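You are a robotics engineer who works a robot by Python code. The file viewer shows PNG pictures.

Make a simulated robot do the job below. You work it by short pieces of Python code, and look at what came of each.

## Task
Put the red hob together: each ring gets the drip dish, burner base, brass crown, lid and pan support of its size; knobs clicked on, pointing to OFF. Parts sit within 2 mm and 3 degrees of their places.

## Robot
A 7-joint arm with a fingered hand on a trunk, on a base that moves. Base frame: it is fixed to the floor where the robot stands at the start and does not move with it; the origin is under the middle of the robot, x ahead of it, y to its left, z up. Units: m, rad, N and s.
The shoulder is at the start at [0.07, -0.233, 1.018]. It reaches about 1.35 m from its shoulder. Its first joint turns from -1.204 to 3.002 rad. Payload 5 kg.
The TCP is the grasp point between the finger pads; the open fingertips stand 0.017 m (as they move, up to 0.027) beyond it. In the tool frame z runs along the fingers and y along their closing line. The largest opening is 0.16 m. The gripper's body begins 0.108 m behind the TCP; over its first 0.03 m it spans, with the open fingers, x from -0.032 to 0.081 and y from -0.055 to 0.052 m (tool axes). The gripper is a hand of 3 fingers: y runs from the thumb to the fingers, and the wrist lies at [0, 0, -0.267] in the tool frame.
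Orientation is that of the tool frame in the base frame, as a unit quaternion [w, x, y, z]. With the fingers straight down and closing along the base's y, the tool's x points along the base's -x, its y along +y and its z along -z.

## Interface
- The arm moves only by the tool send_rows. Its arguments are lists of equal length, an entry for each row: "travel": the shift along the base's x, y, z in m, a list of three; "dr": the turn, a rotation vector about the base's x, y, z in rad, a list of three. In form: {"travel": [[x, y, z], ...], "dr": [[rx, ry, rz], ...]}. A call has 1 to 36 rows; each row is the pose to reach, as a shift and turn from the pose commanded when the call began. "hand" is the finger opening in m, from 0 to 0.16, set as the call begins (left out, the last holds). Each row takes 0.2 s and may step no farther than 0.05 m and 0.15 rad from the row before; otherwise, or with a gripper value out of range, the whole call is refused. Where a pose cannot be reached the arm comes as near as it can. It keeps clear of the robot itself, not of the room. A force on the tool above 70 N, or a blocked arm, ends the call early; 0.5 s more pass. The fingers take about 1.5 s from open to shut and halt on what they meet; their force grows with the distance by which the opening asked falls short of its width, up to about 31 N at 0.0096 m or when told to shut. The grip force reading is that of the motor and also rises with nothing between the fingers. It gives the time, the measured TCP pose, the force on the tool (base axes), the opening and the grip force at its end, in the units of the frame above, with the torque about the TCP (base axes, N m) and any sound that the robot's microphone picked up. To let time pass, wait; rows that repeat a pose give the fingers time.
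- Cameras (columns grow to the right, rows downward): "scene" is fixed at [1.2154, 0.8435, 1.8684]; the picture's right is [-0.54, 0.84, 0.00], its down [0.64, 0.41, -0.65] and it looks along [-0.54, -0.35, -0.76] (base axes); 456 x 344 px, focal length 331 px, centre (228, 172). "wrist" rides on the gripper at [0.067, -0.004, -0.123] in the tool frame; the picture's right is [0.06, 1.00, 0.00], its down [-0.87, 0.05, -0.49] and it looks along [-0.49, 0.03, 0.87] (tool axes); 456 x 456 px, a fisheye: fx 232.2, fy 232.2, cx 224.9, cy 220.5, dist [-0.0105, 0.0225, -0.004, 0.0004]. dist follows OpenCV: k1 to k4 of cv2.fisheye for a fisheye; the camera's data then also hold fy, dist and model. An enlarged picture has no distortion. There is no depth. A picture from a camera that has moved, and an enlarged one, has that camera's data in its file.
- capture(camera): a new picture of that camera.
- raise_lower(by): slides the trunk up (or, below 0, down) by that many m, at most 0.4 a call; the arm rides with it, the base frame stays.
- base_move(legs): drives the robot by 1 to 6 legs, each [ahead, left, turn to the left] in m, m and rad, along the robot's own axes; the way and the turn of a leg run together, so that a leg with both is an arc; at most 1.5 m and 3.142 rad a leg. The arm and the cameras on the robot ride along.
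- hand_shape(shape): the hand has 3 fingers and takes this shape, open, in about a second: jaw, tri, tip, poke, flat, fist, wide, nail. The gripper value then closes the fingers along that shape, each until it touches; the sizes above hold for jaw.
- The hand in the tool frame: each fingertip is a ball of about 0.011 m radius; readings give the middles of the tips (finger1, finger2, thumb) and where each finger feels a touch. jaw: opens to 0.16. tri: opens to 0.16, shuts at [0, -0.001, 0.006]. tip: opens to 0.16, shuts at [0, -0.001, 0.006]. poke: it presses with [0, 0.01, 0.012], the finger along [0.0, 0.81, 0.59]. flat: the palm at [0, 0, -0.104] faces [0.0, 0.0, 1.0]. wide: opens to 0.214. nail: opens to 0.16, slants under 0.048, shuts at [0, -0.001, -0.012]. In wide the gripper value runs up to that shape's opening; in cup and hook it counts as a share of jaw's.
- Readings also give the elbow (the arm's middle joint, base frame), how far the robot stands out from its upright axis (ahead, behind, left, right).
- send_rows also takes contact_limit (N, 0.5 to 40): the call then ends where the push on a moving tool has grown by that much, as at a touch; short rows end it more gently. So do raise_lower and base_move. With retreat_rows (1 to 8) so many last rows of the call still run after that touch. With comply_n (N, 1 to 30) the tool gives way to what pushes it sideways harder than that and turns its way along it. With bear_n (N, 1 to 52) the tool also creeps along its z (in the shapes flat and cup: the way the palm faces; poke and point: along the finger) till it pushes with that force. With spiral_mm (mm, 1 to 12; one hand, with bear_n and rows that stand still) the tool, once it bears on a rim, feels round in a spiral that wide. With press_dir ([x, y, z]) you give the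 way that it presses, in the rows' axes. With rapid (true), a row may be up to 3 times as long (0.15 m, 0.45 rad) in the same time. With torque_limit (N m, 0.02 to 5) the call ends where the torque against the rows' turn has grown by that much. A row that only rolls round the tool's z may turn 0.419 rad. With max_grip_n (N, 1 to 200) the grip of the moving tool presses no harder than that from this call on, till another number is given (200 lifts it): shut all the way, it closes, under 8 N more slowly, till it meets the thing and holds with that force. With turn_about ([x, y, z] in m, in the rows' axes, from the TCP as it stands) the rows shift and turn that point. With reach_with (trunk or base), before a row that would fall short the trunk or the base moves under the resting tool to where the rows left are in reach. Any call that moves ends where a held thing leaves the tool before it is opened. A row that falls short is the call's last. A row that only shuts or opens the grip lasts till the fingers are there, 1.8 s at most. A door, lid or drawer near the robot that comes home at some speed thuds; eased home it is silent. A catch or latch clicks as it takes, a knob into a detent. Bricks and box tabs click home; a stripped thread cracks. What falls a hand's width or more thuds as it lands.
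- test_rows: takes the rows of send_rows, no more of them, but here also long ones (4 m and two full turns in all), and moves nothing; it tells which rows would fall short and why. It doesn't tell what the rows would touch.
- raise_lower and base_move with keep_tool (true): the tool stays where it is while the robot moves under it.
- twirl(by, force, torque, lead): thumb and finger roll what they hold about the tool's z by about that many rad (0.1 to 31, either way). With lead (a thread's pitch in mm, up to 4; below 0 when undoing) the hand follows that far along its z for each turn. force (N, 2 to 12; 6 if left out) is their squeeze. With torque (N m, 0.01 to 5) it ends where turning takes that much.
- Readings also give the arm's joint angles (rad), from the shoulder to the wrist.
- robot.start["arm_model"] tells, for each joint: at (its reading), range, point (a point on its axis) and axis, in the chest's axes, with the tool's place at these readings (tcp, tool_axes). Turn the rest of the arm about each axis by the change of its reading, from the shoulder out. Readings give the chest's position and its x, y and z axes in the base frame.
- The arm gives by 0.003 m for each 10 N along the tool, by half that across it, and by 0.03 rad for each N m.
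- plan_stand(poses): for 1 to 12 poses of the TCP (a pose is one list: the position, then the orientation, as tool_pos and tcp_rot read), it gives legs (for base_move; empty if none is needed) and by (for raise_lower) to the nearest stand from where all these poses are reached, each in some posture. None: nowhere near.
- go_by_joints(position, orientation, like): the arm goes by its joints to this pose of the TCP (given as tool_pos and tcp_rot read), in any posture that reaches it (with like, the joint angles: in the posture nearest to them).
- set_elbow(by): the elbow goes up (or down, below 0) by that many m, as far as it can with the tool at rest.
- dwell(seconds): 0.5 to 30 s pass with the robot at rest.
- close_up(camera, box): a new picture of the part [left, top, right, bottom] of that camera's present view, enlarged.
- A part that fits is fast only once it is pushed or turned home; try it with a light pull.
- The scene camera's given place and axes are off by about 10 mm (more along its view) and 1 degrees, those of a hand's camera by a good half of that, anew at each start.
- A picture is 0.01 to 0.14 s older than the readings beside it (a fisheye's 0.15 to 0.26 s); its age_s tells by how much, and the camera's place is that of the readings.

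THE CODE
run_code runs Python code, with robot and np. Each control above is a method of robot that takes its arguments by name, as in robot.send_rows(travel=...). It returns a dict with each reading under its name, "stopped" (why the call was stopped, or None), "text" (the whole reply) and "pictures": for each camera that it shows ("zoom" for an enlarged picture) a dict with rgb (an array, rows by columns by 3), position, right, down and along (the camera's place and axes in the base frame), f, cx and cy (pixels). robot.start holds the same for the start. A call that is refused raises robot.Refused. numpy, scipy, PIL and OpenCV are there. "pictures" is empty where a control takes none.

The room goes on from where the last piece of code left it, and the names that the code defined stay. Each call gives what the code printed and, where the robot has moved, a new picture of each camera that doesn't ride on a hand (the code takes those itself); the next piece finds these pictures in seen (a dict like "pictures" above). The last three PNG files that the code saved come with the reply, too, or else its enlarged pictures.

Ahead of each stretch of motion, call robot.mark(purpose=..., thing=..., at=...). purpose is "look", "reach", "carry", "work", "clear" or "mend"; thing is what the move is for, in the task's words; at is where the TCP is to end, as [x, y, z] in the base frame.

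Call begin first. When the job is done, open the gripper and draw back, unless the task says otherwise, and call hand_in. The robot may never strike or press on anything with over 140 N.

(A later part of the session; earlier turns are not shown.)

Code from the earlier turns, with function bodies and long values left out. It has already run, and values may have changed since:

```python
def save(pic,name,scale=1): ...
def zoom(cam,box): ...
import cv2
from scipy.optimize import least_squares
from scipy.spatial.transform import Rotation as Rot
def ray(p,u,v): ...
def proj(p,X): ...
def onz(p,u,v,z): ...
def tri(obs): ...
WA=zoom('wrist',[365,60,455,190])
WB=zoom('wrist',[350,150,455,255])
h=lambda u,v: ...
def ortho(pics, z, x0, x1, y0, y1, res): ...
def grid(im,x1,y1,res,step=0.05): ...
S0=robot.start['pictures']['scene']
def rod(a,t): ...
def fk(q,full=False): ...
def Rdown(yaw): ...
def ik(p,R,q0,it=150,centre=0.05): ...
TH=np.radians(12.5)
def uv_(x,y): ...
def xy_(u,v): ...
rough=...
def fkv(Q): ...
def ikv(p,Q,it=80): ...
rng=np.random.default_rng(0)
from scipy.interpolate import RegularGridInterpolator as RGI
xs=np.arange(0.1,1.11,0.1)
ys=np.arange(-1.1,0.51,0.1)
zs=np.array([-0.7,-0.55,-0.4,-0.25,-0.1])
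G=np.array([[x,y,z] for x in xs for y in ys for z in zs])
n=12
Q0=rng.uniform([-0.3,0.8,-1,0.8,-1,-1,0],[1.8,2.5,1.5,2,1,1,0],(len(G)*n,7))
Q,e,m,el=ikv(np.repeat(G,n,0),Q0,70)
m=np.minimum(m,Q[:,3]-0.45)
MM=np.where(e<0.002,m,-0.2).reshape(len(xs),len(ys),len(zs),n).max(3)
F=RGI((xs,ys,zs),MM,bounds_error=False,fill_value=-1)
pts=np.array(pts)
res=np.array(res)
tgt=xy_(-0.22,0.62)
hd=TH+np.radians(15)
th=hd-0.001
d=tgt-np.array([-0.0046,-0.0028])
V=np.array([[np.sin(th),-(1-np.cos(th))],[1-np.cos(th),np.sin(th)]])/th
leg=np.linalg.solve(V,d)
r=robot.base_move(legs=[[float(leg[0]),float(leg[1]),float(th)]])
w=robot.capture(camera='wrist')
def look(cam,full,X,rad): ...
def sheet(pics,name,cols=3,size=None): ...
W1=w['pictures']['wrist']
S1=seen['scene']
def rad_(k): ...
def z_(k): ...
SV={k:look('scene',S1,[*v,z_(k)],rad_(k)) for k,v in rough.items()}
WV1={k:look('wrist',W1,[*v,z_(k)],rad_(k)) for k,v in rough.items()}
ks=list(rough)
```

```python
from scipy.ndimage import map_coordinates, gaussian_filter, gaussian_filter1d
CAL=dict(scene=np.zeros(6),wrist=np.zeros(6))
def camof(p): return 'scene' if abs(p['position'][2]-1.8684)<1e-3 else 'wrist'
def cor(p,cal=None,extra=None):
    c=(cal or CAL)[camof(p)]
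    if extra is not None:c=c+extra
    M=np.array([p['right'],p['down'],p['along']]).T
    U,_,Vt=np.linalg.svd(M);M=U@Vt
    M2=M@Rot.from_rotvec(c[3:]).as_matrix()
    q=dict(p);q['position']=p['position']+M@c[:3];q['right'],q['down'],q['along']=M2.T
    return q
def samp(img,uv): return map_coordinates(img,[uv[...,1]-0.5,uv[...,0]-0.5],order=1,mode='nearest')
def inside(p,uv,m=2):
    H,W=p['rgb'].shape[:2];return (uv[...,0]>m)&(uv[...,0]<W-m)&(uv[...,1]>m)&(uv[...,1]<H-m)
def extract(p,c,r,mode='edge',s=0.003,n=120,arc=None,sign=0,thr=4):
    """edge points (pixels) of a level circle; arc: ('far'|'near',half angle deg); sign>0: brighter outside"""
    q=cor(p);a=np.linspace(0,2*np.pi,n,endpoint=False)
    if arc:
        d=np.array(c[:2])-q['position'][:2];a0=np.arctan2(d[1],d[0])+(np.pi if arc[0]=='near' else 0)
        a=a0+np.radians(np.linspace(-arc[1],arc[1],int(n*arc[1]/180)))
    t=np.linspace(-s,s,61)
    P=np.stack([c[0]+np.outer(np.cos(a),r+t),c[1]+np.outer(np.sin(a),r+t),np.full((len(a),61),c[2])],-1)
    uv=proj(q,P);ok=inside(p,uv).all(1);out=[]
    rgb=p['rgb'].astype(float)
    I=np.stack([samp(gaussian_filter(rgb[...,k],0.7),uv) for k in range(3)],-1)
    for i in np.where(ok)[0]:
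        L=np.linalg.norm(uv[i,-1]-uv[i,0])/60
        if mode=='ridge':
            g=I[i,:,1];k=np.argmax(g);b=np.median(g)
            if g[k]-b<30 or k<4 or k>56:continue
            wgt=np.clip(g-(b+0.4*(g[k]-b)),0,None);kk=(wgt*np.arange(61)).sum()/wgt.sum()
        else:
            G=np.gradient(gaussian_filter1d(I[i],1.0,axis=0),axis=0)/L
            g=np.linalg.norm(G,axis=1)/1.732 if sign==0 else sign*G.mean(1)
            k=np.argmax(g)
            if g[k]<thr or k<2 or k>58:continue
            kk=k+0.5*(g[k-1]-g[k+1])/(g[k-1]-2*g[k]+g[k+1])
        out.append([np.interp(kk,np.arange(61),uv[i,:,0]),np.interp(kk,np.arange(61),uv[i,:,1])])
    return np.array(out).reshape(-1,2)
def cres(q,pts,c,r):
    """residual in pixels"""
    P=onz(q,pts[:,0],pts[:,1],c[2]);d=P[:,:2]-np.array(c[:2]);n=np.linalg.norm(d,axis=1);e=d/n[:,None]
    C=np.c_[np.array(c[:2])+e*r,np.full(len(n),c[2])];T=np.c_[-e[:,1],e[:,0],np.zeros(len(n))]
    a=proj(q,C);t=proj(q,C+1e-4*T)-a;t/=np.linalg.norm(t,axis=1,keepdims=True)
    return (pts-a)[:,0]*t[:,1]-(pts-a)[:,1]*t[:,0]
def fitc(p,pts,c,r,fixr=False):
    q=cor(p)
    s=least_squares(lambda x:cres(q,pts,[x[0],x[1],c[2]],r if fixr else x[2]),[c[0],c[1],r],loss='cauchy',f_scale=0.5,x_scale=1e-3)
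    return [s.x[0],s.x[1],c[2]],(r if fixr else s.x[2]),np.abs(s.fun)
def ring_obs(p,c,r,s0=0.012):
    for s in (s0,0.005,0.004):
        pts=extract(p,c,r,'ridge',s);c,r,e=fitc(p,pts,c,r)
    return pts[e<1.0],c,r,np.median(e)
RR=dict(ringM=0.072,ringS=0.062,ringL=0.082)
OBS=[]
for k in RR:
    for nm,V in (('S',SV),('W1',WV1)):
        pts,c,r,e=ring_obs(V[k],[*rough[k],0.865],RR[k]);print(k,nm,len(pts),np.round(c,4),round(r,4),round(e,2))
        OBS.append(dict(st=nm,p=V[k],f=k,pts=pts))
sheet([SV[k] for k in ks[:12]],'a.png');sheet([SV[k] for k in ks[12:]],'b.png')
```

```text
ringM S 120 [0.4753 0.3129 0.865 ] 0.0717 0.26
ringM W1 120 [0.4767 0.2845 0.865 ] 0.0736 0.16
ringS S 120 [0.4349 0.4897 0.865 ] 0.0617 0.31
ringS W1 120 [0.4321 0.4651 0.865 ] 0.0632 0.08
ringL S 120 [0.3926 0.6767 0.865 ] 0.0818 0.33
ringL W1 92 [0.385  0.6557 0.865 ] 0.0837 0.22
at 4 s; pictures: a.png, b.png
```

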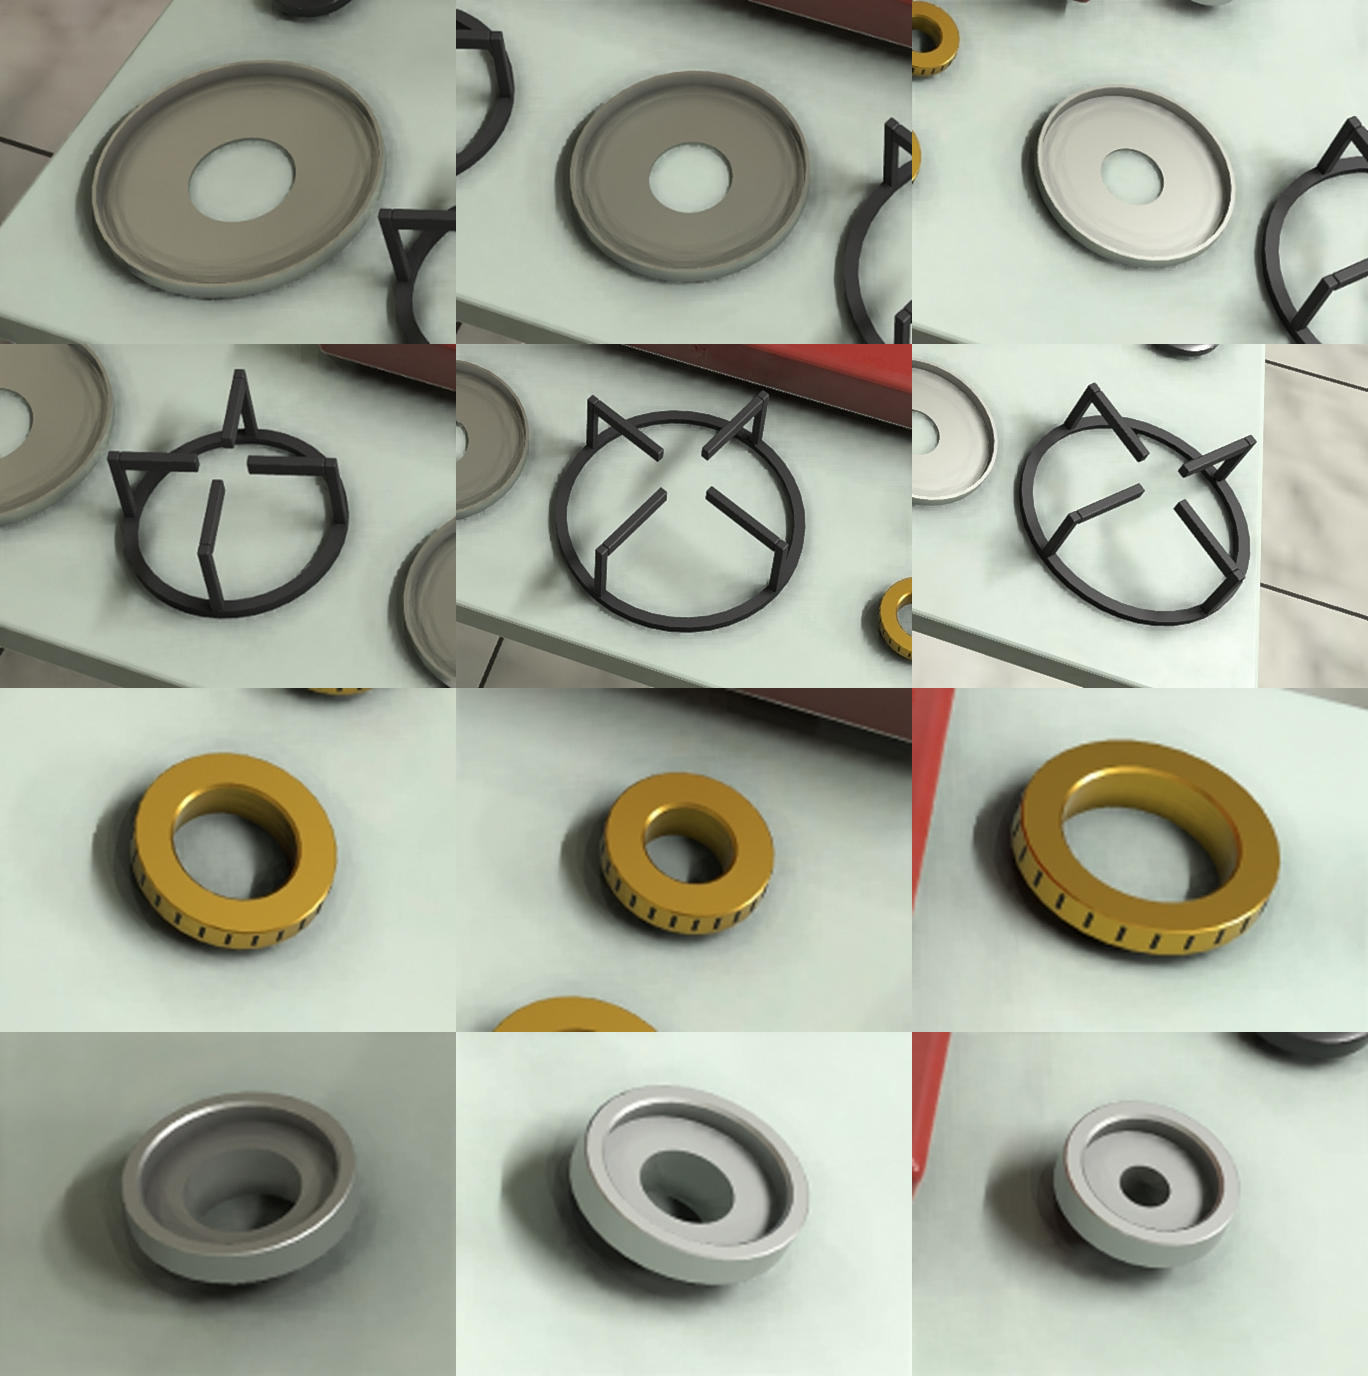

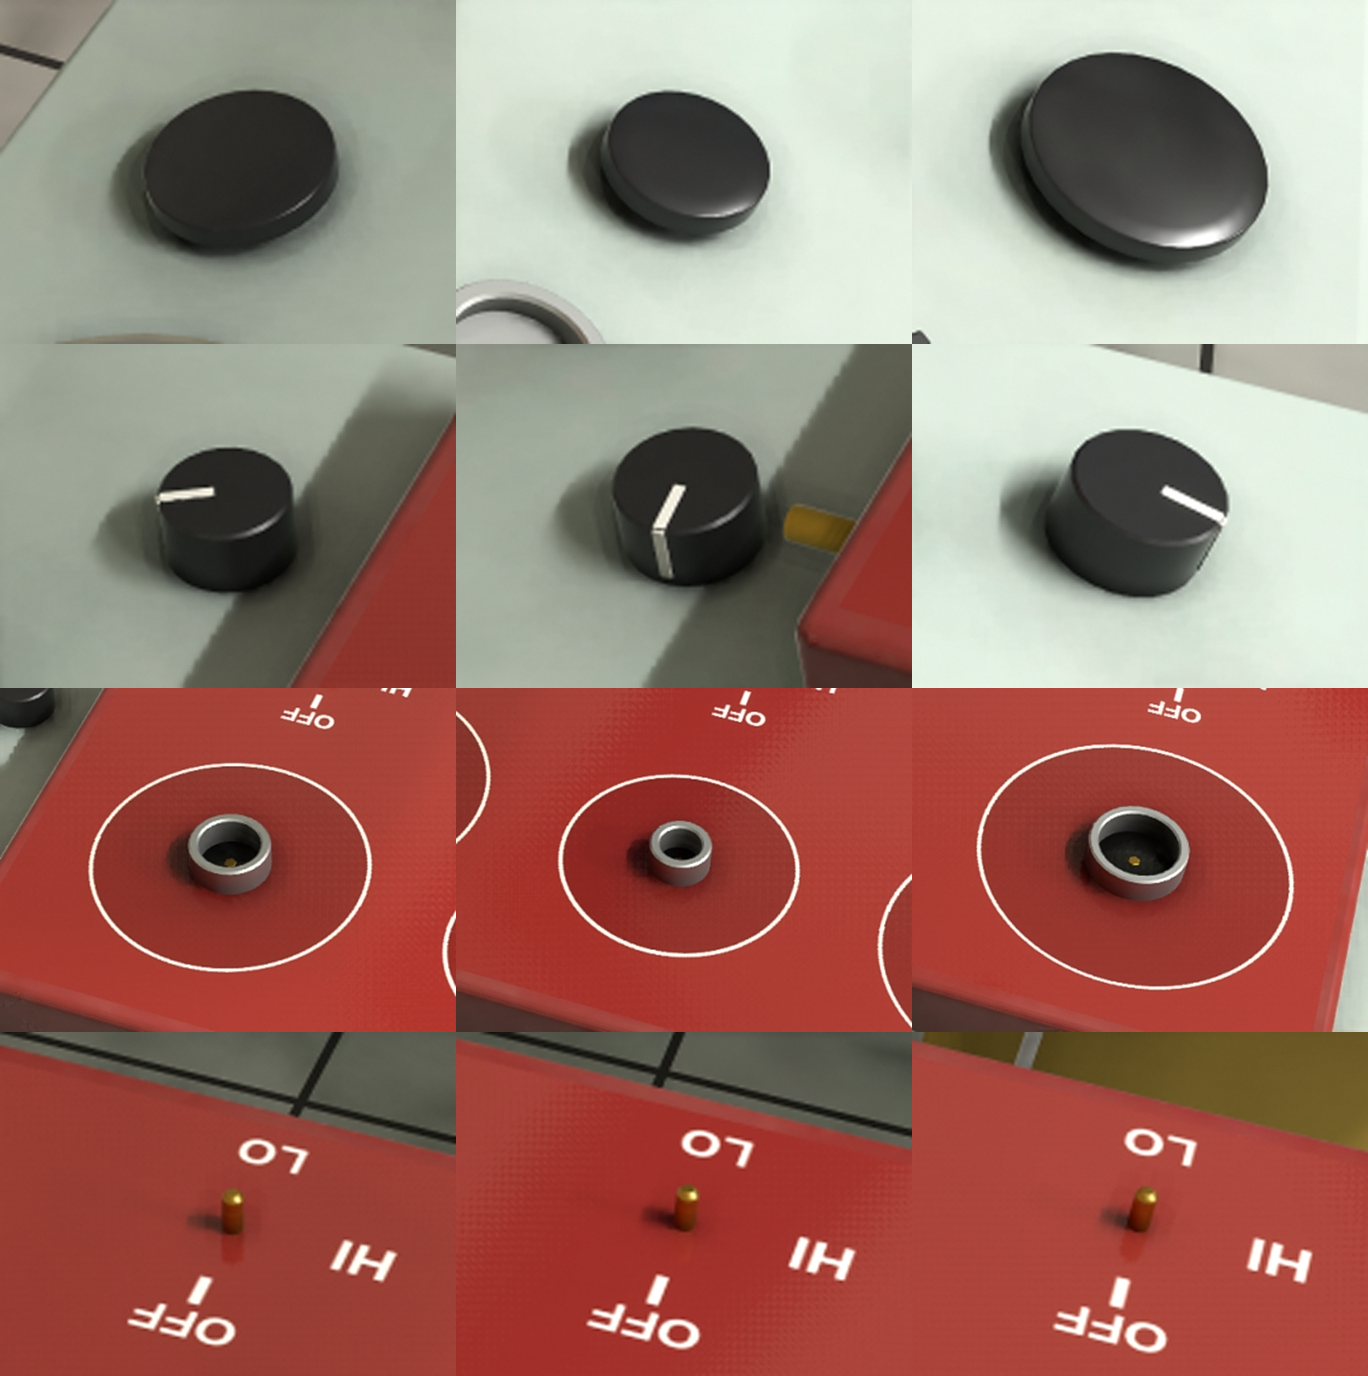

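```python
PAR={};FEAT={}
def addc(f,names,vals):
    FEAT[f]=names
    for n,v in zip(names,vals):PAR.setdefault(n,float(v))
def val(f):return np.array([PAR[n] for n in FEAT[f]])
for k in RR:addc(k,[k+'.x',k+'.y','hob.z',k+'.r'],[rough[k][0],rough[k][1]-0.025,0.87,RR[k]])
for k in('knob1','knob2','knob3'):addc(k+'p',[k+'p.x',k+'p.y','knob.z'],[*rough[k],0.825])
def addp(st,p,f,u,v):OBS.append(dict(st=st,p=p,f=f,pts=np.array([[u,v]],float)))
addp('S',SV['knob1'],'knob1p',213.5,147.5);addp('S',SV['knob2'],'knob2p',223.5,143);addp('S',SV['knob3'],'knob3p',251.5,146.5)
addp('W1',WV1['knob1'],'knob1p',99.5,194.5);addp('W1',WV1['knob2'],'knob2p',98.5,213.5);addp('W1',WV1['knob3'],'knob3p',261.5,164.5)
addp('W0',WB,'knob2p',291.2,99.7);addp('W0',WA,'knob1p',295.2,274.2)
def blob(p,u,v,R=25):
    g=p['rgb'][...,2].astype(float);u0,v0=int(u),int(v);sub=g[max(0,v0-R):v0+R,max(0,u0-R):u0+R]
    th=(np.median(sub)+g[v0-2:v0+3,u0-2:u0+3].max())/2
    n,lab=cv2.connectedComponents((g>th).astype(np.uint8));ls=lab[v0-3:v0+4,u0-3:u0+4];l=np.bincount(ls[ls>0]).argmax()
    yy,xx=np.nonzero(lab==l);return xx.mean()+0.5,yy.mean()+0.5
for k,s,w_ in(('stemM',(200,259),(174,311)),('stemS',(201,258),(117,289)),('stemL',(208,261),(112,271))):
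    addc(k+'t',[k+'t.x',k+'t.y','hob.z'],[*rough[k],0.87])
    addp('S',SV[k],k+'t',*blob(SV[k],*s));addp('W1',WV1[k],k+'t',*blob(WV1[k],*w_))
pts=np.array([[705,750],[716,781],[740,787],[790,772],[850,730],[905,678],[722,702],[770,640],[830,592],[900,567]])/2
c,r_,e=fitc(WA,pts,[0.47,0.3,0.87],0.072);print(c,r_,e)
for s in(0.012,0.006):
    pts=extract(WA,c,r_,'ridge',s);c,r_,e=fitc(WA,pts,c,r_)
print(len(pts),c,r_,np.median(e));OBS.append(dict(st='W0',p=WA,f='ringM',pts=pts[e<0.7]))
STP={};PRI={}
def bundle(verbose=True,stsig=(0.0003,0.001)):
    names=sorted({n for o in OBS for n in FEAT[o['f']]});sts=sorted({o['st'] for o in OBS if o['st']!='S'})
    x0=np.r_[CAL['scene'],CAL['wrist'],[PAR[n] for n in names],np.concatenate([STP.get(s,np.zeros(6)) for s in sts])]
    ni={n:12+i for i,n in enumerate(names)};si={s:12+len(names)+6*i for i,s in enumerate(sts)}
    def one(x,o):
        cal=dict(scene=x[:6],wrist=x[6:12]);q=cor(o['p'],cal,x[si[o['st']]:si[o['st']]+6] if o['st'] in si else None)
        v=[x[ni[n]] for n in FEAT[o['f']]]
        sg=max(0.4,q['f']/(2000 if o['st']=='S' else 1400)*0.45)*o.get('sig',1)
        if len(v)==3:return (proj(q,np.array(v))-o['pts'][0])/(sg*1.5)
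        return cres(q,o['pts'],v[:3],v[3])/sg*min(1,np.sqrt(10/len(o['pts'])))
    def pri(x):
        return np.r_[x[:3]/[0.01,0.01,0.02],x[3:6]/0.017,x[6:9]/[0.005,0.005,0.008],x[9:12]/0.009,np.concatenate([x[si[s]:si[s]+6]/np.repeat(stsig,3) for s in sts]),[(x[ni[n]]-m)/s for n,(m,s) in PRI.items() if n in ni]]
    x=x0.copy()
    for it in range(12):
        Js=[];rs=[]
        for o in OBS:
            r0=one(x,o);idx=(list(range(6)) if o['st']=='S' else list(range(6,12))+list(range(si[o['st']],si[o['st']]+6)))+[ni[n] for n in FEAT[o['f']]]
            J=np.zeros((len(r0),len(x)))
            for i in idx:
                if o['st']!='S' and 6<=i<12: continue
                xx=x.copy();xx[i]+=1e-6;J[:,i]=(one(xx,o)-r0)/1e-6
            if o['st']!='S':J[:,6:12]=J[:,si[o['st']]:si[o['st']]+6]
            sc=1 if len(FEAT[o['f']])==3 else min(1,np.sqrt(10/len(o['pts'])))
            wt=1/np.sqrt(1+(r0/sc/2)**2) if it>3 else np.ones(len(r0))
            Js.append(J*wt[:,None]);rs.append(r0*wt);o['rms']=np.sqrt(np.mean(r0**2))/sc
        r0=pri(x);Js.append(np.array([(pri(x+1e-6*e_)-r0)/1e-6 for e_ in np.eye(len(x))]).T);rs.append(r0)
        J=np.vstack(Js);r0=np.concatenate(rs);H=J.T@J+np.eye(len(x))*1e-2;dx=-np.linalg.solve(H,J.T@r0);x+=dx
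        if it>4 and np.abs(dx).max()<5e-6:break
    sd=np.sqrt(np.diag(np.linalg.inv(H)))
    CAL['scene']=x[:6];CAL['wrist']=x[6:12]
    for n in names:PAR[n]=x[ni[n]];SD[n]=sd[ni[n]]
    for s in sts:STP[s]=x[si[s]:si[s]+6]
    print('scene',(x[:6]*1e3).round(1),(sd[:6]*1e3).round(1));print('wrist',(x[6:12]*1e3).round(1),(sd[6:12]*1e3).round(1))
    print('bad:',[(o['st'],o['f'],round(o['rms'],1)) for o in OBS if o['rms']>1.5])
    if verbose:
        print({n:(round(PAR[n],4),round(SD[n]*1e3,1)) for n in names});print({s:(STP[s]*1e3).round(1).tolist() for s in sts})
SD={}
np.set_printoptions(suppress=True,linewidth=160,legacy='1.25')
bundle()
```

```text
[np.float64(0.4721334490915842), np.float64(0.2978957800438198), 0.87] 0.0682819595673147 [7.75712673e-04 5.04608438e+00 5.38445025e+00 3.55709017e+00
 8.80404475e-02 5.46392935e-01 1.83855772e+00 7.33945998e-01
 6.35100377e-01 4.56679928e-02]
62 [np.float64(0.47554174220225814), np.float64(0.31039902791389334), 0.87] 0.07319231389275331 0.068928535995537
scene [  5.9  -5.4   7.7   7.9 -20.9 -18.7] [6.1 6.7 7.  1.7 2.1 1.9]
wrist [-4.1  1.4  3.5 -6.   0.2 -4.5] [3.9 4.6 6.3 1.8 1.6 2. ]
bad: []
{'hob.z': (0.8765, 6.5), 'knob.z': (0.8383, 6.6), 'knob1p.x': (0.404, 4.5), 'knob1p.y': (0.0817, 4.0), 'knob2p.x': (0.5751, 5.0), 'knob2p.y': (0.1268, 4.3), 'knob3p.x': (0.1743, 4.7), 'knob3p.y': (0.8708, 4.8), 'ringL.r': (0.0813, 0.3), 'ringL.x': (0.3894, 4.9), 'ringL.y': (0.6482, 4.6), 'ringM.r': (0.0714, 0.2), 'ringM.x': (0.4797, 4.8), 'ringM.y': (0.2886, 4.3), 'ringS.r': (0.0613, 0.2), 'ringS.x': (0.4357, 4.8), 'ringS.y': (0.4636, 4.4), 'stemLt.x': (0.2661, 4.6), 'stemLt.y': (0.6171, 4.4), 'stemMt.x': (0.3562, 4.5), 'stemMt.y': (0.2577, 4.0), 'stemSt.x': (0.3124, 4.5), 'stemSt.y': (0.4327, 4.2)}
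{'W0': [-0.0, -0.0, -0.0, -0.0, 0.1, -0.3], 'W1': [-0.0, 0.0, 0.0, -0.1, -0.1, 0.3]}
at 4 s; pictures: none, as the robot has not moved
```

```python
def over(p,circs,sc=2,pts=None,extra=None):
    q=cor(p,extra=extra);im=cv2.resize(p['rgb'],None,fx=sc,fy=sc,interpolation=cv2.INTER_CUBIC)
    a=np.linspace(0,2*np.pi,72,endpoint=False)
    for c,r in circs:
        uv=proj(q,np.c_[c[0]+r*np.cos(a),c[1]+r*np.sin(a),np.full(72,c[2])])*sc-0.5
        for u,v in uv:cv2.circle(im,(int(round(u*4)),int(round(v*4))),4,(0,255,255),-1,cv2.LINE_AA,2)
    if pts is not None:
        for u,v in np.array(pts)*sc-0.5:cv2.circle(im,(int(round(u*4)),int(round(v*4))),4,(255,0,255),-1,cv2.LINE_AA,2)
    return im
# centres picked by eye: (scene px),(wrist px)
pk=dict(dishL=((242,180),(229,237)),dishM=((233,177),(210,206)),dishS=((220,176),(190,186)),
 crownM=((236,154),(204,199)),crownS=((234,156),(200,193)),crownL=((238,146),(231,130)),
 baseL=((240,142),(111,200)),baseM=((238,142),(260,182)),baseS=((240,139),(225,200)),
 lidM=((241,165),(131,208)),knob1=((226,148),(108,191)),knob2=((230,137),(97,199)),knob3=((238,143),(255,154)),
 ringM=((230,152),(205,241)),ringS=((225,152),(192,221)),ringL=((227,151),(184,218)),stemM=((232,161),(158,208)),stemS=((231,157),(144,173)),stemL=((234,159),(181,175)))
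TOP={}
for k,(s,w_) in pk.items():
    X,e=tri([(cor(SV[k]),*s),(cor(WV1[k]),*w_)]);TOP[k]=X;print(k,X.round(4),e)
```

```text
dishL [0.756  0.0754 0.818 ] [0.0001 0.0001]
dishM [0.6815 0.3949 0.8172] [0.0004 0.0004]
dishS [0.5499 0.8476 0.818 ] [0.0001 0.0001]
crownM [0.6212 0.7246 0.8294] [0.0002 0.0002]
crownS [0.5411 0.7153 0.8297] [0.0002 0.0002]
crownL [0.2071 0.781  0.83  ] [0.0001 0.0001]
baseL [0.5062 0.0255 0.8387] [0.0002 0.0002]
baseM [0.246  0.9337 0.8397] [0.0006 0.0006]
baseS [0.412  0.8329 0.8404] [0.0001 0.0001]
lidM [0.6392 0.0149 0.827 ] [0.0008 0.0008]
knob1 [0.4018 0.0841 0.8381] [0.0003 0.0003]
knob2 [0.5718 0.1257 0.8372] [0.0003 0.0003]
knob3 [0.173  0.868  0.8365] [0.0002 0.0002]
ringM [0.4784 0.2886 0.8927] [0.0005 0.0005]
ringS [0.4346 0.4632 0.8932] [0.0002 0.0002]
ringL [0.3881 0.6467 0.8932] [0.0003 0.0003]
stemM [0.3311 0.2513 0.8893] [0.0001 0.0001]
stemS [0.2872 0.426  0.8892] [0.0002 0.0002]
stemL [0.2406 0.6106 0.8887] [0.0001 0.0001]
at 4 s; pictures: none, as the robot has not moved
```

```python
def fitmulti(views,c,r,specs,ss=(0.003,0.0015),freez=True,fixr=False):
    c=list(c)
    for s in ss:
        P=[extract(p,c,r,s=s,**sp) for p,sp in zip(views,specs)]
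        Q=[cor(p) for p in views]
        f=lambda x:np.concatenate([cres(q,pt,[x[0],x[1],x[2] if freez else c[2]],r if fixr else x[3]) for q,pt in zip(Q,P) if len(pt)])
        so=least_squares(f,[*c,r],loss='cauchy',f_scale=0.4,x_scale=1e-3)
        c=[so.x[0],so.x[1],so.x[2] if freez else c[2]];r=r if fixr else so.x[3]
    return np.array(c),r,P,np.median(np.abs(so.fun))
ims=[]
for k,R_,rh in(('dishL',0.072,0.026),('dishM',0.062,0.021),('dishS',0.052,0.016)):
    V=[SV[k],WV1[k]]
    c,r_,P,e=fitmulti(V,TOP[k]+[0,0,0.001],rh,[dict(arc=('near',85),sign=-1)]*2,ss=(0.002,0.001),freez=False);print(k,'hole',c.round(4),round(r_,4),round(e,2))
    c2,r2,P2,e=fitmulti(V,TOP[k]+[0,0,0.008],R_,[dict(arc=('far',80),sign=1)]*2,ss=(0.003,0.002,0.001));print(k,'rim',c2.round(4),round(r2,4),round(e,2))
    for i in(0,1):ims.append(over(V[i],[(c,r_),(c2,r2),([*c2[:2],0.816],r2)]))
sheet(ims[:2]+ims[4:],'a.png',2)
```

```text
dishL hole [0.7562 0.0761 0.819 ] 0.0266 0.39
dishL rim [0.7568 0.077  0.8284] 0.0699 0.27
dishM hole [0.6819 0.3958 0.8182] 0.0214 0.27
dishM rim [0.6803 0.3961 0.8284] 0.0598 0.33
dishS hole [0.5502 0.8467 0.819 ] 0.0161 0.23
dishS rim [0.5513 0.8479 0.8277] 0.05 0.25
at 4 s; pictures: a.png
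```

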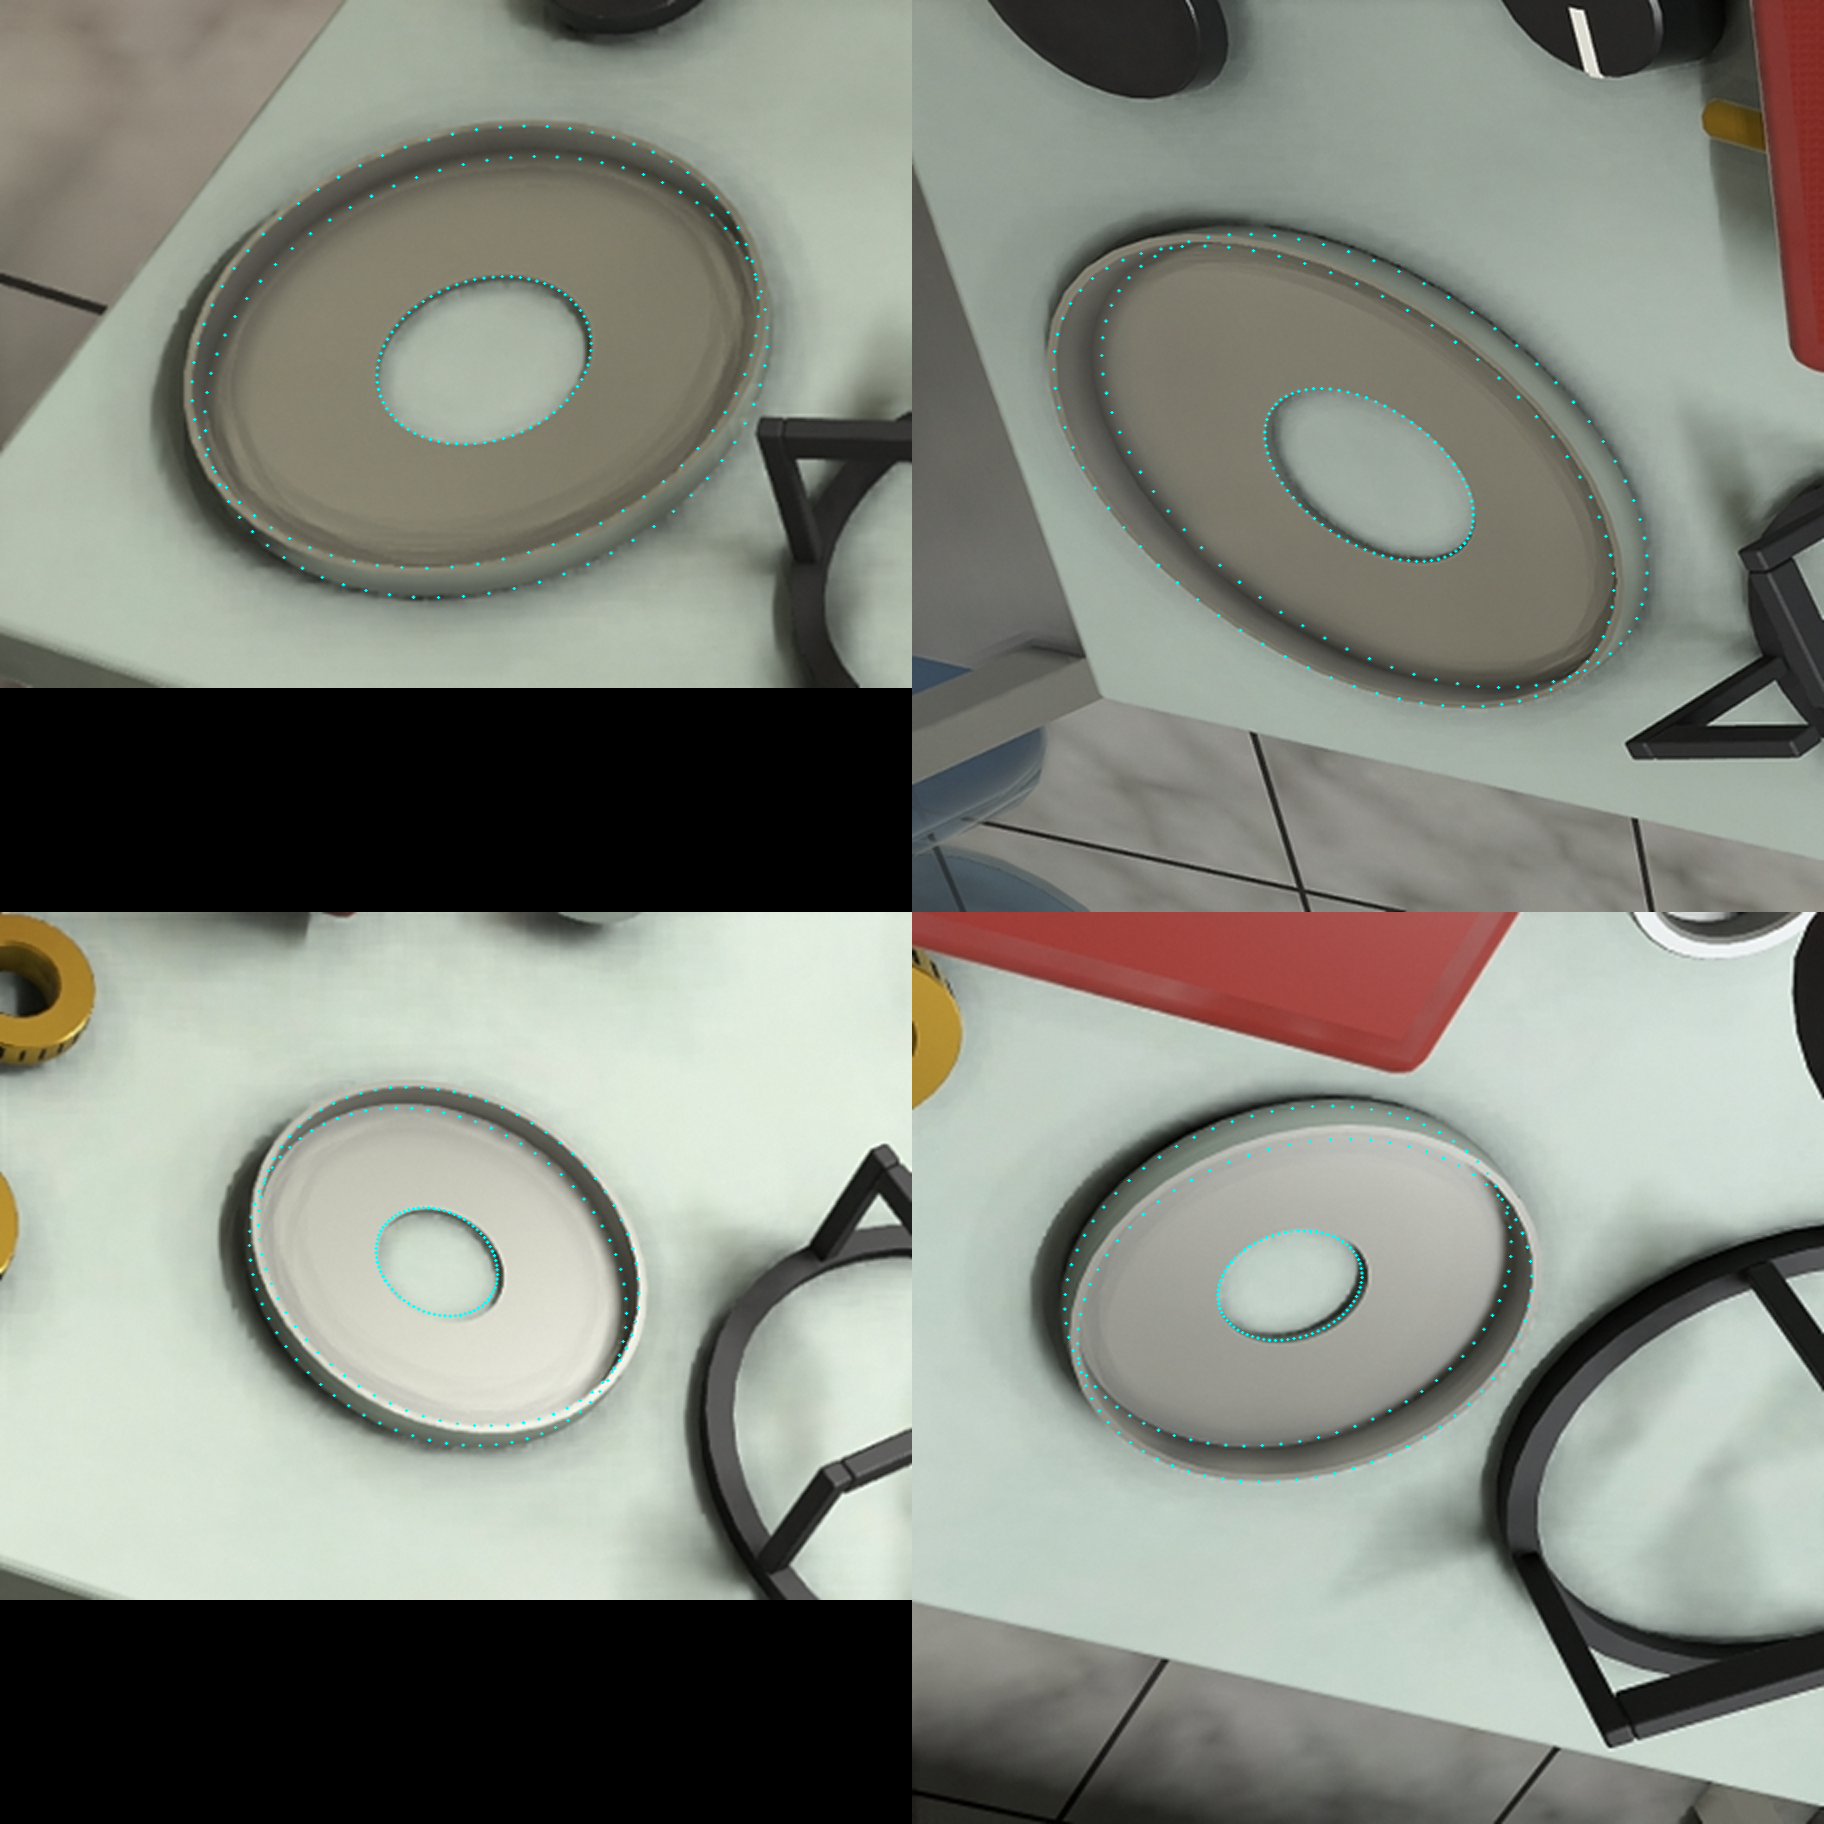

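```python
a=zoom('scene',[240,45,330,125]);save(a,'a.png',2)
ims=[]
for k,R_,c0 in(('supS',0.0615,(0.725,0.237)),('supL',0.0815,(0.639,0.561)),('supM',0.0715,(0.528,0.985))):
    V=[SV[k],WV1[k]]
    o1=ortho([cor(SV[k])],0.821,c0[0]-0.11,c0[0]+0.11,c0[1]-0.11,c0[1]+0.11,0.0004)
    o2=ortho([cor(WV1[k])],0.821,c0[0]-0.11,c0[0]+0.11,c0[1]-0.11,c0[1]+0.11,0.0004)
    ims+=[grid(o1,c0[0]+0.11,c0[1]+0.11,0.0004,0.02),grid(o2,c0[0]+0.11,c0[1]+0.11,0.0004,0.02)]
sheet(ims[::2]+ims[1::2],'b.png',3)
# support L: tops of the uprights and inner ends of the bars
for nm,s,w_ in(('up1',(137,54),(308,172)),('up2',(308,50),None),('up3',(145,207),(330,359)),('up4',(326,203),(106,372)),):
    pass
sheet([cv2.resize(SV['supL']['rgb'],None,fx=2,fy=2,interpolation=cv2.INTER_CUBIC),cv2.resize(WV1['supL']['rgb'],None,fx=2,fy=2,interpolation=cv2.INTER_CUBIC)],'c.png',2)
```

```text
at 4 s; pictures: a.png, b.png, c.png
```

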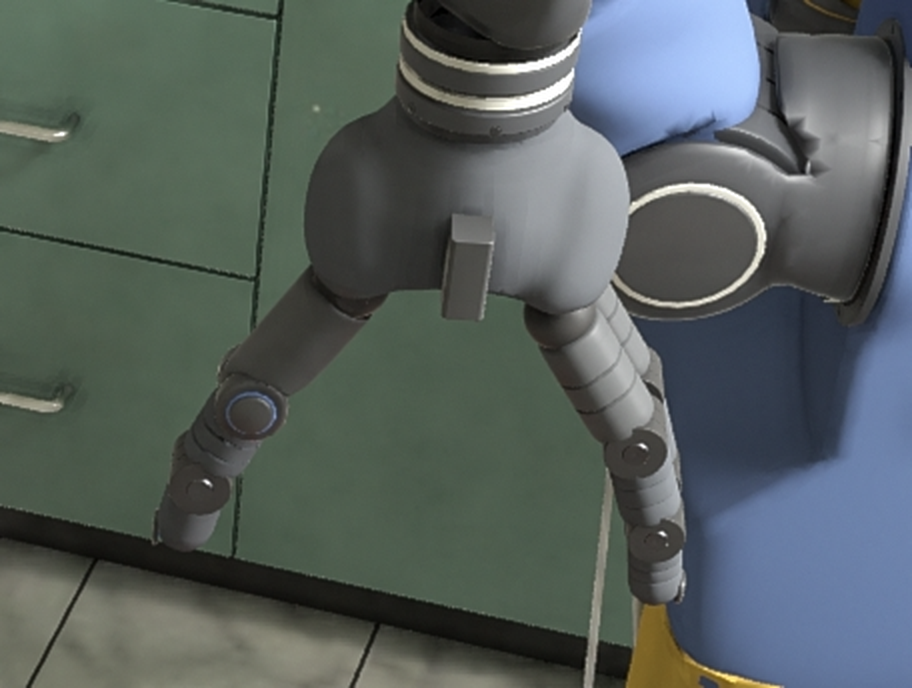

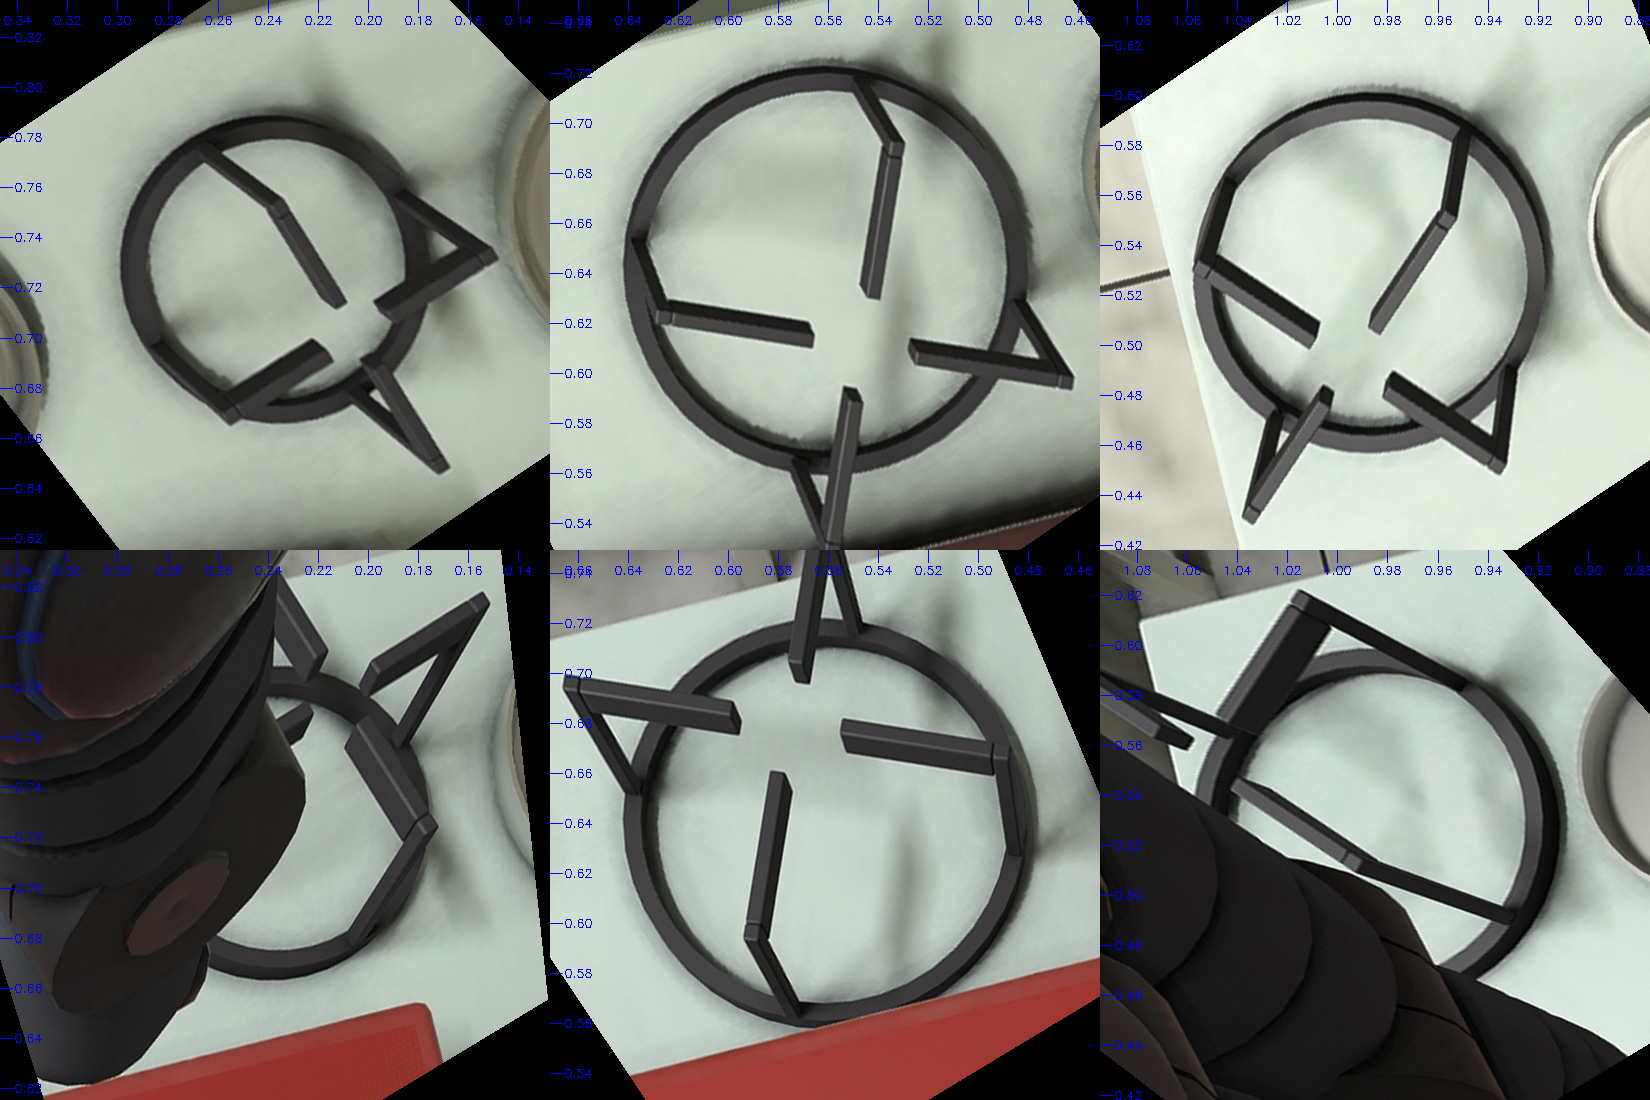

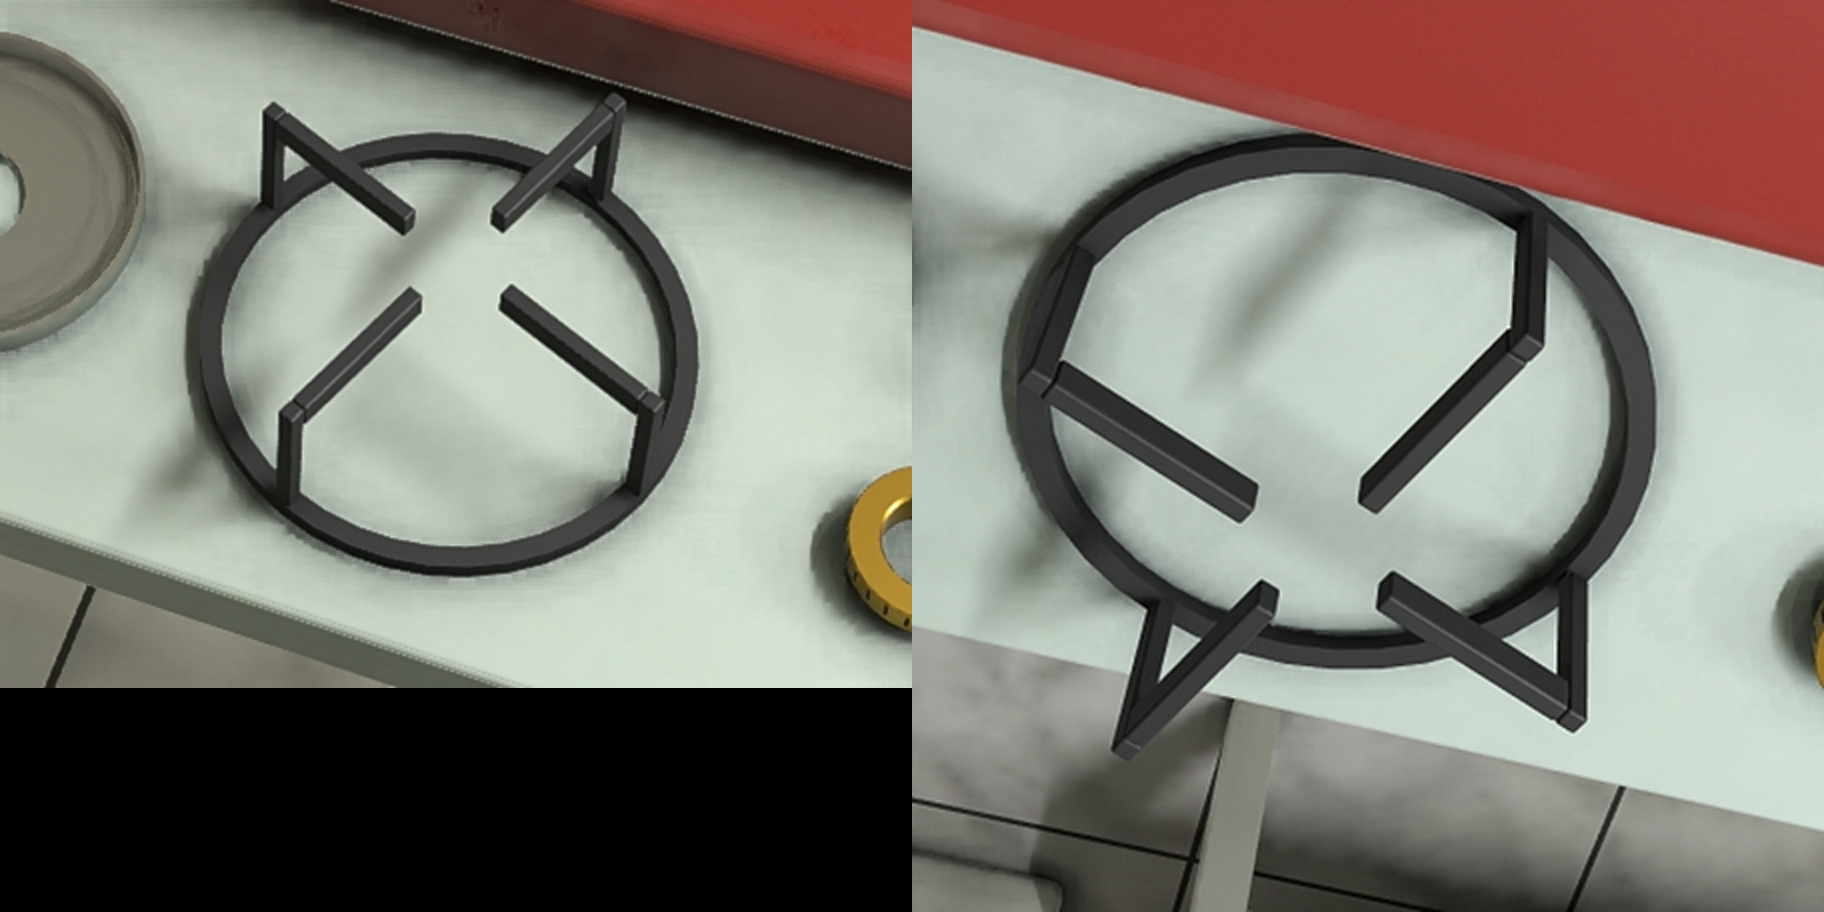

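```python
for s,w_ in(((274,109),(123,381)),((616,100),(614,345)),((291,412),(214,750)),((652,403),(661,720)),((408,213),(338,505)),((499,211),(459,497))):
    print(tri([(cor(SV['supL']),s[0]/2,s[1]/2),(cor(WV1['supL']),w_[0]/2,w_[1]/2)]))
ST=r
def Rq(q):return Rot.from_quat([q[1],q[2],q[3],q[0]]).as_matrix()
def pos():return np.array(ST['tool_pos'])
def Rnow():return Rq(ST['tcp_rot'])
def yawnow():
    R=Rnow();return np.arctan2(-R[0,1],R[1,1])
def show(r,full=False):
    if full:print(r['text']);return
    skip=('elbow','trunk','robot x','stands','chest','shape','tcp_rot')
    R=Rq(r['tcp_rot'])
    print('; '.join(l for l in r['text'].split('\n') if not l.startswith(skip)),'| yaw %.2f lean'%np.degrees(np.arctan2(-R[0,1],R[1,1])),(R[:2,2]*1e3).round(1))
def do(fn,quiet=False,**k):
    global ST
    r=getattr(robot,fn)(**k);ST=r
    if not quiet:show(r)
    return r
def curve(W,blend=0.05):
    W=[np.array(w,float) for w in W];P=[W[0]]
    for i in range(1,len(W)-1):
        a,b,c=W[i-1],W[i],W[i+1];la=np.linalg.norm(b-a);lc=np.linalg.norm(c-b)
        bl=blend[i-1] if hasattr(blend,'__len__') else blend
        p0=b+(a-b)/la*min(bl,la*(1 if i==1 else 0.5));p2=b+(c-b)/lc*min(bl,lc*(1 if i==len(W)-2 else 0.5))
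        for t in np.linspace(0,1,20):P.append((1-t)**2*p0+2*t*(1-t)*b+t*t*p2)
    P.append(W[-1]);P=np.array(P);s=np.r_[0,np.cumsum(np.linalg.norm(np.diff(P,axis=0),axis=1))]
    return P,s
def plan(W,yaw=None,step=0.042,acc=0.014,blend=0.05,turn=(0,1),R=None,first=None,last=None):
    p0=pos();P,s=curve([p0]+list(W),blend);L=s[-1]
    Rt=R if R is not None else (Rdown(np.radians(yaw)) if yaw is not None else Rnow())
    rv=Rot.from_matrix(Rt@Rnow().T).as_rotvec();ang=np.linalg.norm(rv)
    for n in range(1,200):
        i=np.arange(n);v=np.minimum(np.minimum((first or acc)+acc*i,(last or acc)+acc*i[::-1]),step)
        if v.sum()<L:continue
        f=np.cumsum(v)/v.sum()
        t=np.clip((f-turn[0])/(turn[1]-turn[0]),0,1);g=0.5*t+0.5*t*t*(3-2*t)
        if np.diff(np.r_[0,g]).max()*ang<=0.145:break
    T=np.stack([np.interp(f*L,s,P[:,k]) for k in range(3)],1)-p0
    return dict(travel=T.round(5).tolist(),dr=np.outer(g,rv).round(5).tolist())
def go(W,yaw=None,test=False,quiet=False,hold=0,**k):
    pk={a:k.pop(a) for a in('step','acc','blend','turn','R','first','last') if a in k}
    rows=plan(W,yaw,**pk)
    for _ in range(hold):rows['travel'].append(rows['travel'][-1]);rows['dr'].append(rows['dr'][-1])
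    if test:
        print(len(rows['travel']),robot.test_rows(**rows)['text']);return
    return do('send_rows',quiet,**rows,**k)
robot.mark(purpose='reach',thing='medium drip dish',at=[0.6815,0.395,0.834])
r=do('raise_lower',by=0.28,keep_tool=True);show(r,True)
go([[0.6815,0.395,1.0],[0.6815,0.395,0.915]],yaw=59,test=True)
```

```text
(array([0.62768142, 0.48482911, 0.8759041 ]), array([0.0003, 0.0003]))
(array([0.56335363, 0.5733444 , 0.87574724]), array([0.0003, 0.0003]))
(array([0.7167854 , 0.54908002, 0.87546968]), array([0.0001, 0.0001]))
(array([0.65261348, 0.63779096, 0.87479893]), array([0.0003, 0.0003]))
(array([0.63563823, 0.54098058, 0.87373935]), array([0.0007, 0.0007]))
(array([0.61910732, 0.56396023, 0.87378193]), array([0.0003, 0.0003]))
t: 8.8; tool_pos: [0.3712, 0.4815, 1.1723]; force: [0.0, 1.6, -0.5]; torque: [0.01, -0.02, -0.01]; gripper_width: 0.1599; finger_force: 0.1; fingertips: [[0.0147, 0.0898, 0.0065], [-0.0156, 0.0896, 0.0062], [-0.0001, -0.0922, 0.0049]]; joint angles: [-0.405, 2.314, 0.525, 2.135, -1.162, 0.546, 1.03] | yaw 27.43 lean [-1.9  7.8]
t: 8.8
tool_pos: [0.3712, 0.4815, 1.1723]
tcp_rot: [0.0, -0.237, 0.971, 0.004]
force: [0.0, 1.6, -0.5]
torque: [0.01, -0.02, -0.01]
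gripper_width: 0.1599
finger_force: 0.1
shape: jaw
fingertips: [[0.0147, 0.0898, 0.0065], [-0.0156, 0.0896, 0.0062], [-0.0001, -0.0922, 0.0049]]
joint angles: [-0.405, 2.314, 0.525, 2.135, -1.162, 0.546, 1.03]
elbow: [0.1676, 0.1028, 1.6444]
trunk travel left (down, up): [-0.688, 0.252]
robot x, y, heading: [-0.3485, 0.5499, 0.475]
stands out: [0.67, 0.28, 0.28, 0.743]
chest position: [-0.3436, 0.5464, 1.2965]
chest axes: [[0.8875, 0.4607, -0.0031], [-0.4607, 0.8875, 0.0047], [0.0049, -0.0028, 1.0]]
13 every row is in reach
fingertips at the last pose, as now bent (base frame): [[0.595, 0.429, 0.911], [0.61, 0.454, 0.911], [0.758, 0.348, 0.913]]
at 9 s; pictures: scene
```

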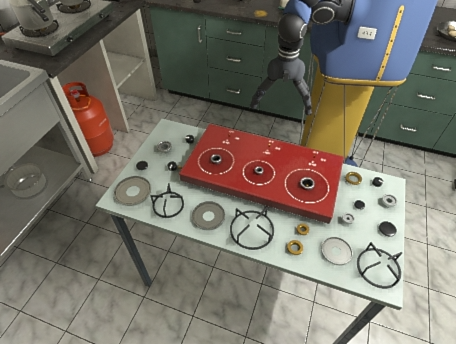

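```python
r=go([[0.6815,0.395,1.02],[0.6815,0.395,0.915]],yaw=59,hand=0.145,blend=0.09)
def wcap():
    return robot.capture(camera='wrist')['pictures']['wrist']
W2=wcap();save(W2,'w.png',2)
```

```text
t: 12.6; tool_pos: [0.6776, 0.3952, 0.9177]; force: [0.3, -0.6, -0.1]; torque: [0.0, 0.02, -0.02]; gripper_width: 0.1438; finger_force: 0.1; fingertips: [[0.0144, 0.0823, 0.006], [-0.0148, 0.083, 0.0059], [0.0, -0.0843, 0.0059]]; joint angles: [-0.99, 2.424, 0.328, 1.403, -0.798, 0.536, 0.084]; joints allow a turn about the tool's z of: [3.142, -3.142] | yaw 58.82 lean [4.5 0.2]
at 13 s; pictures: scene, w.png
```

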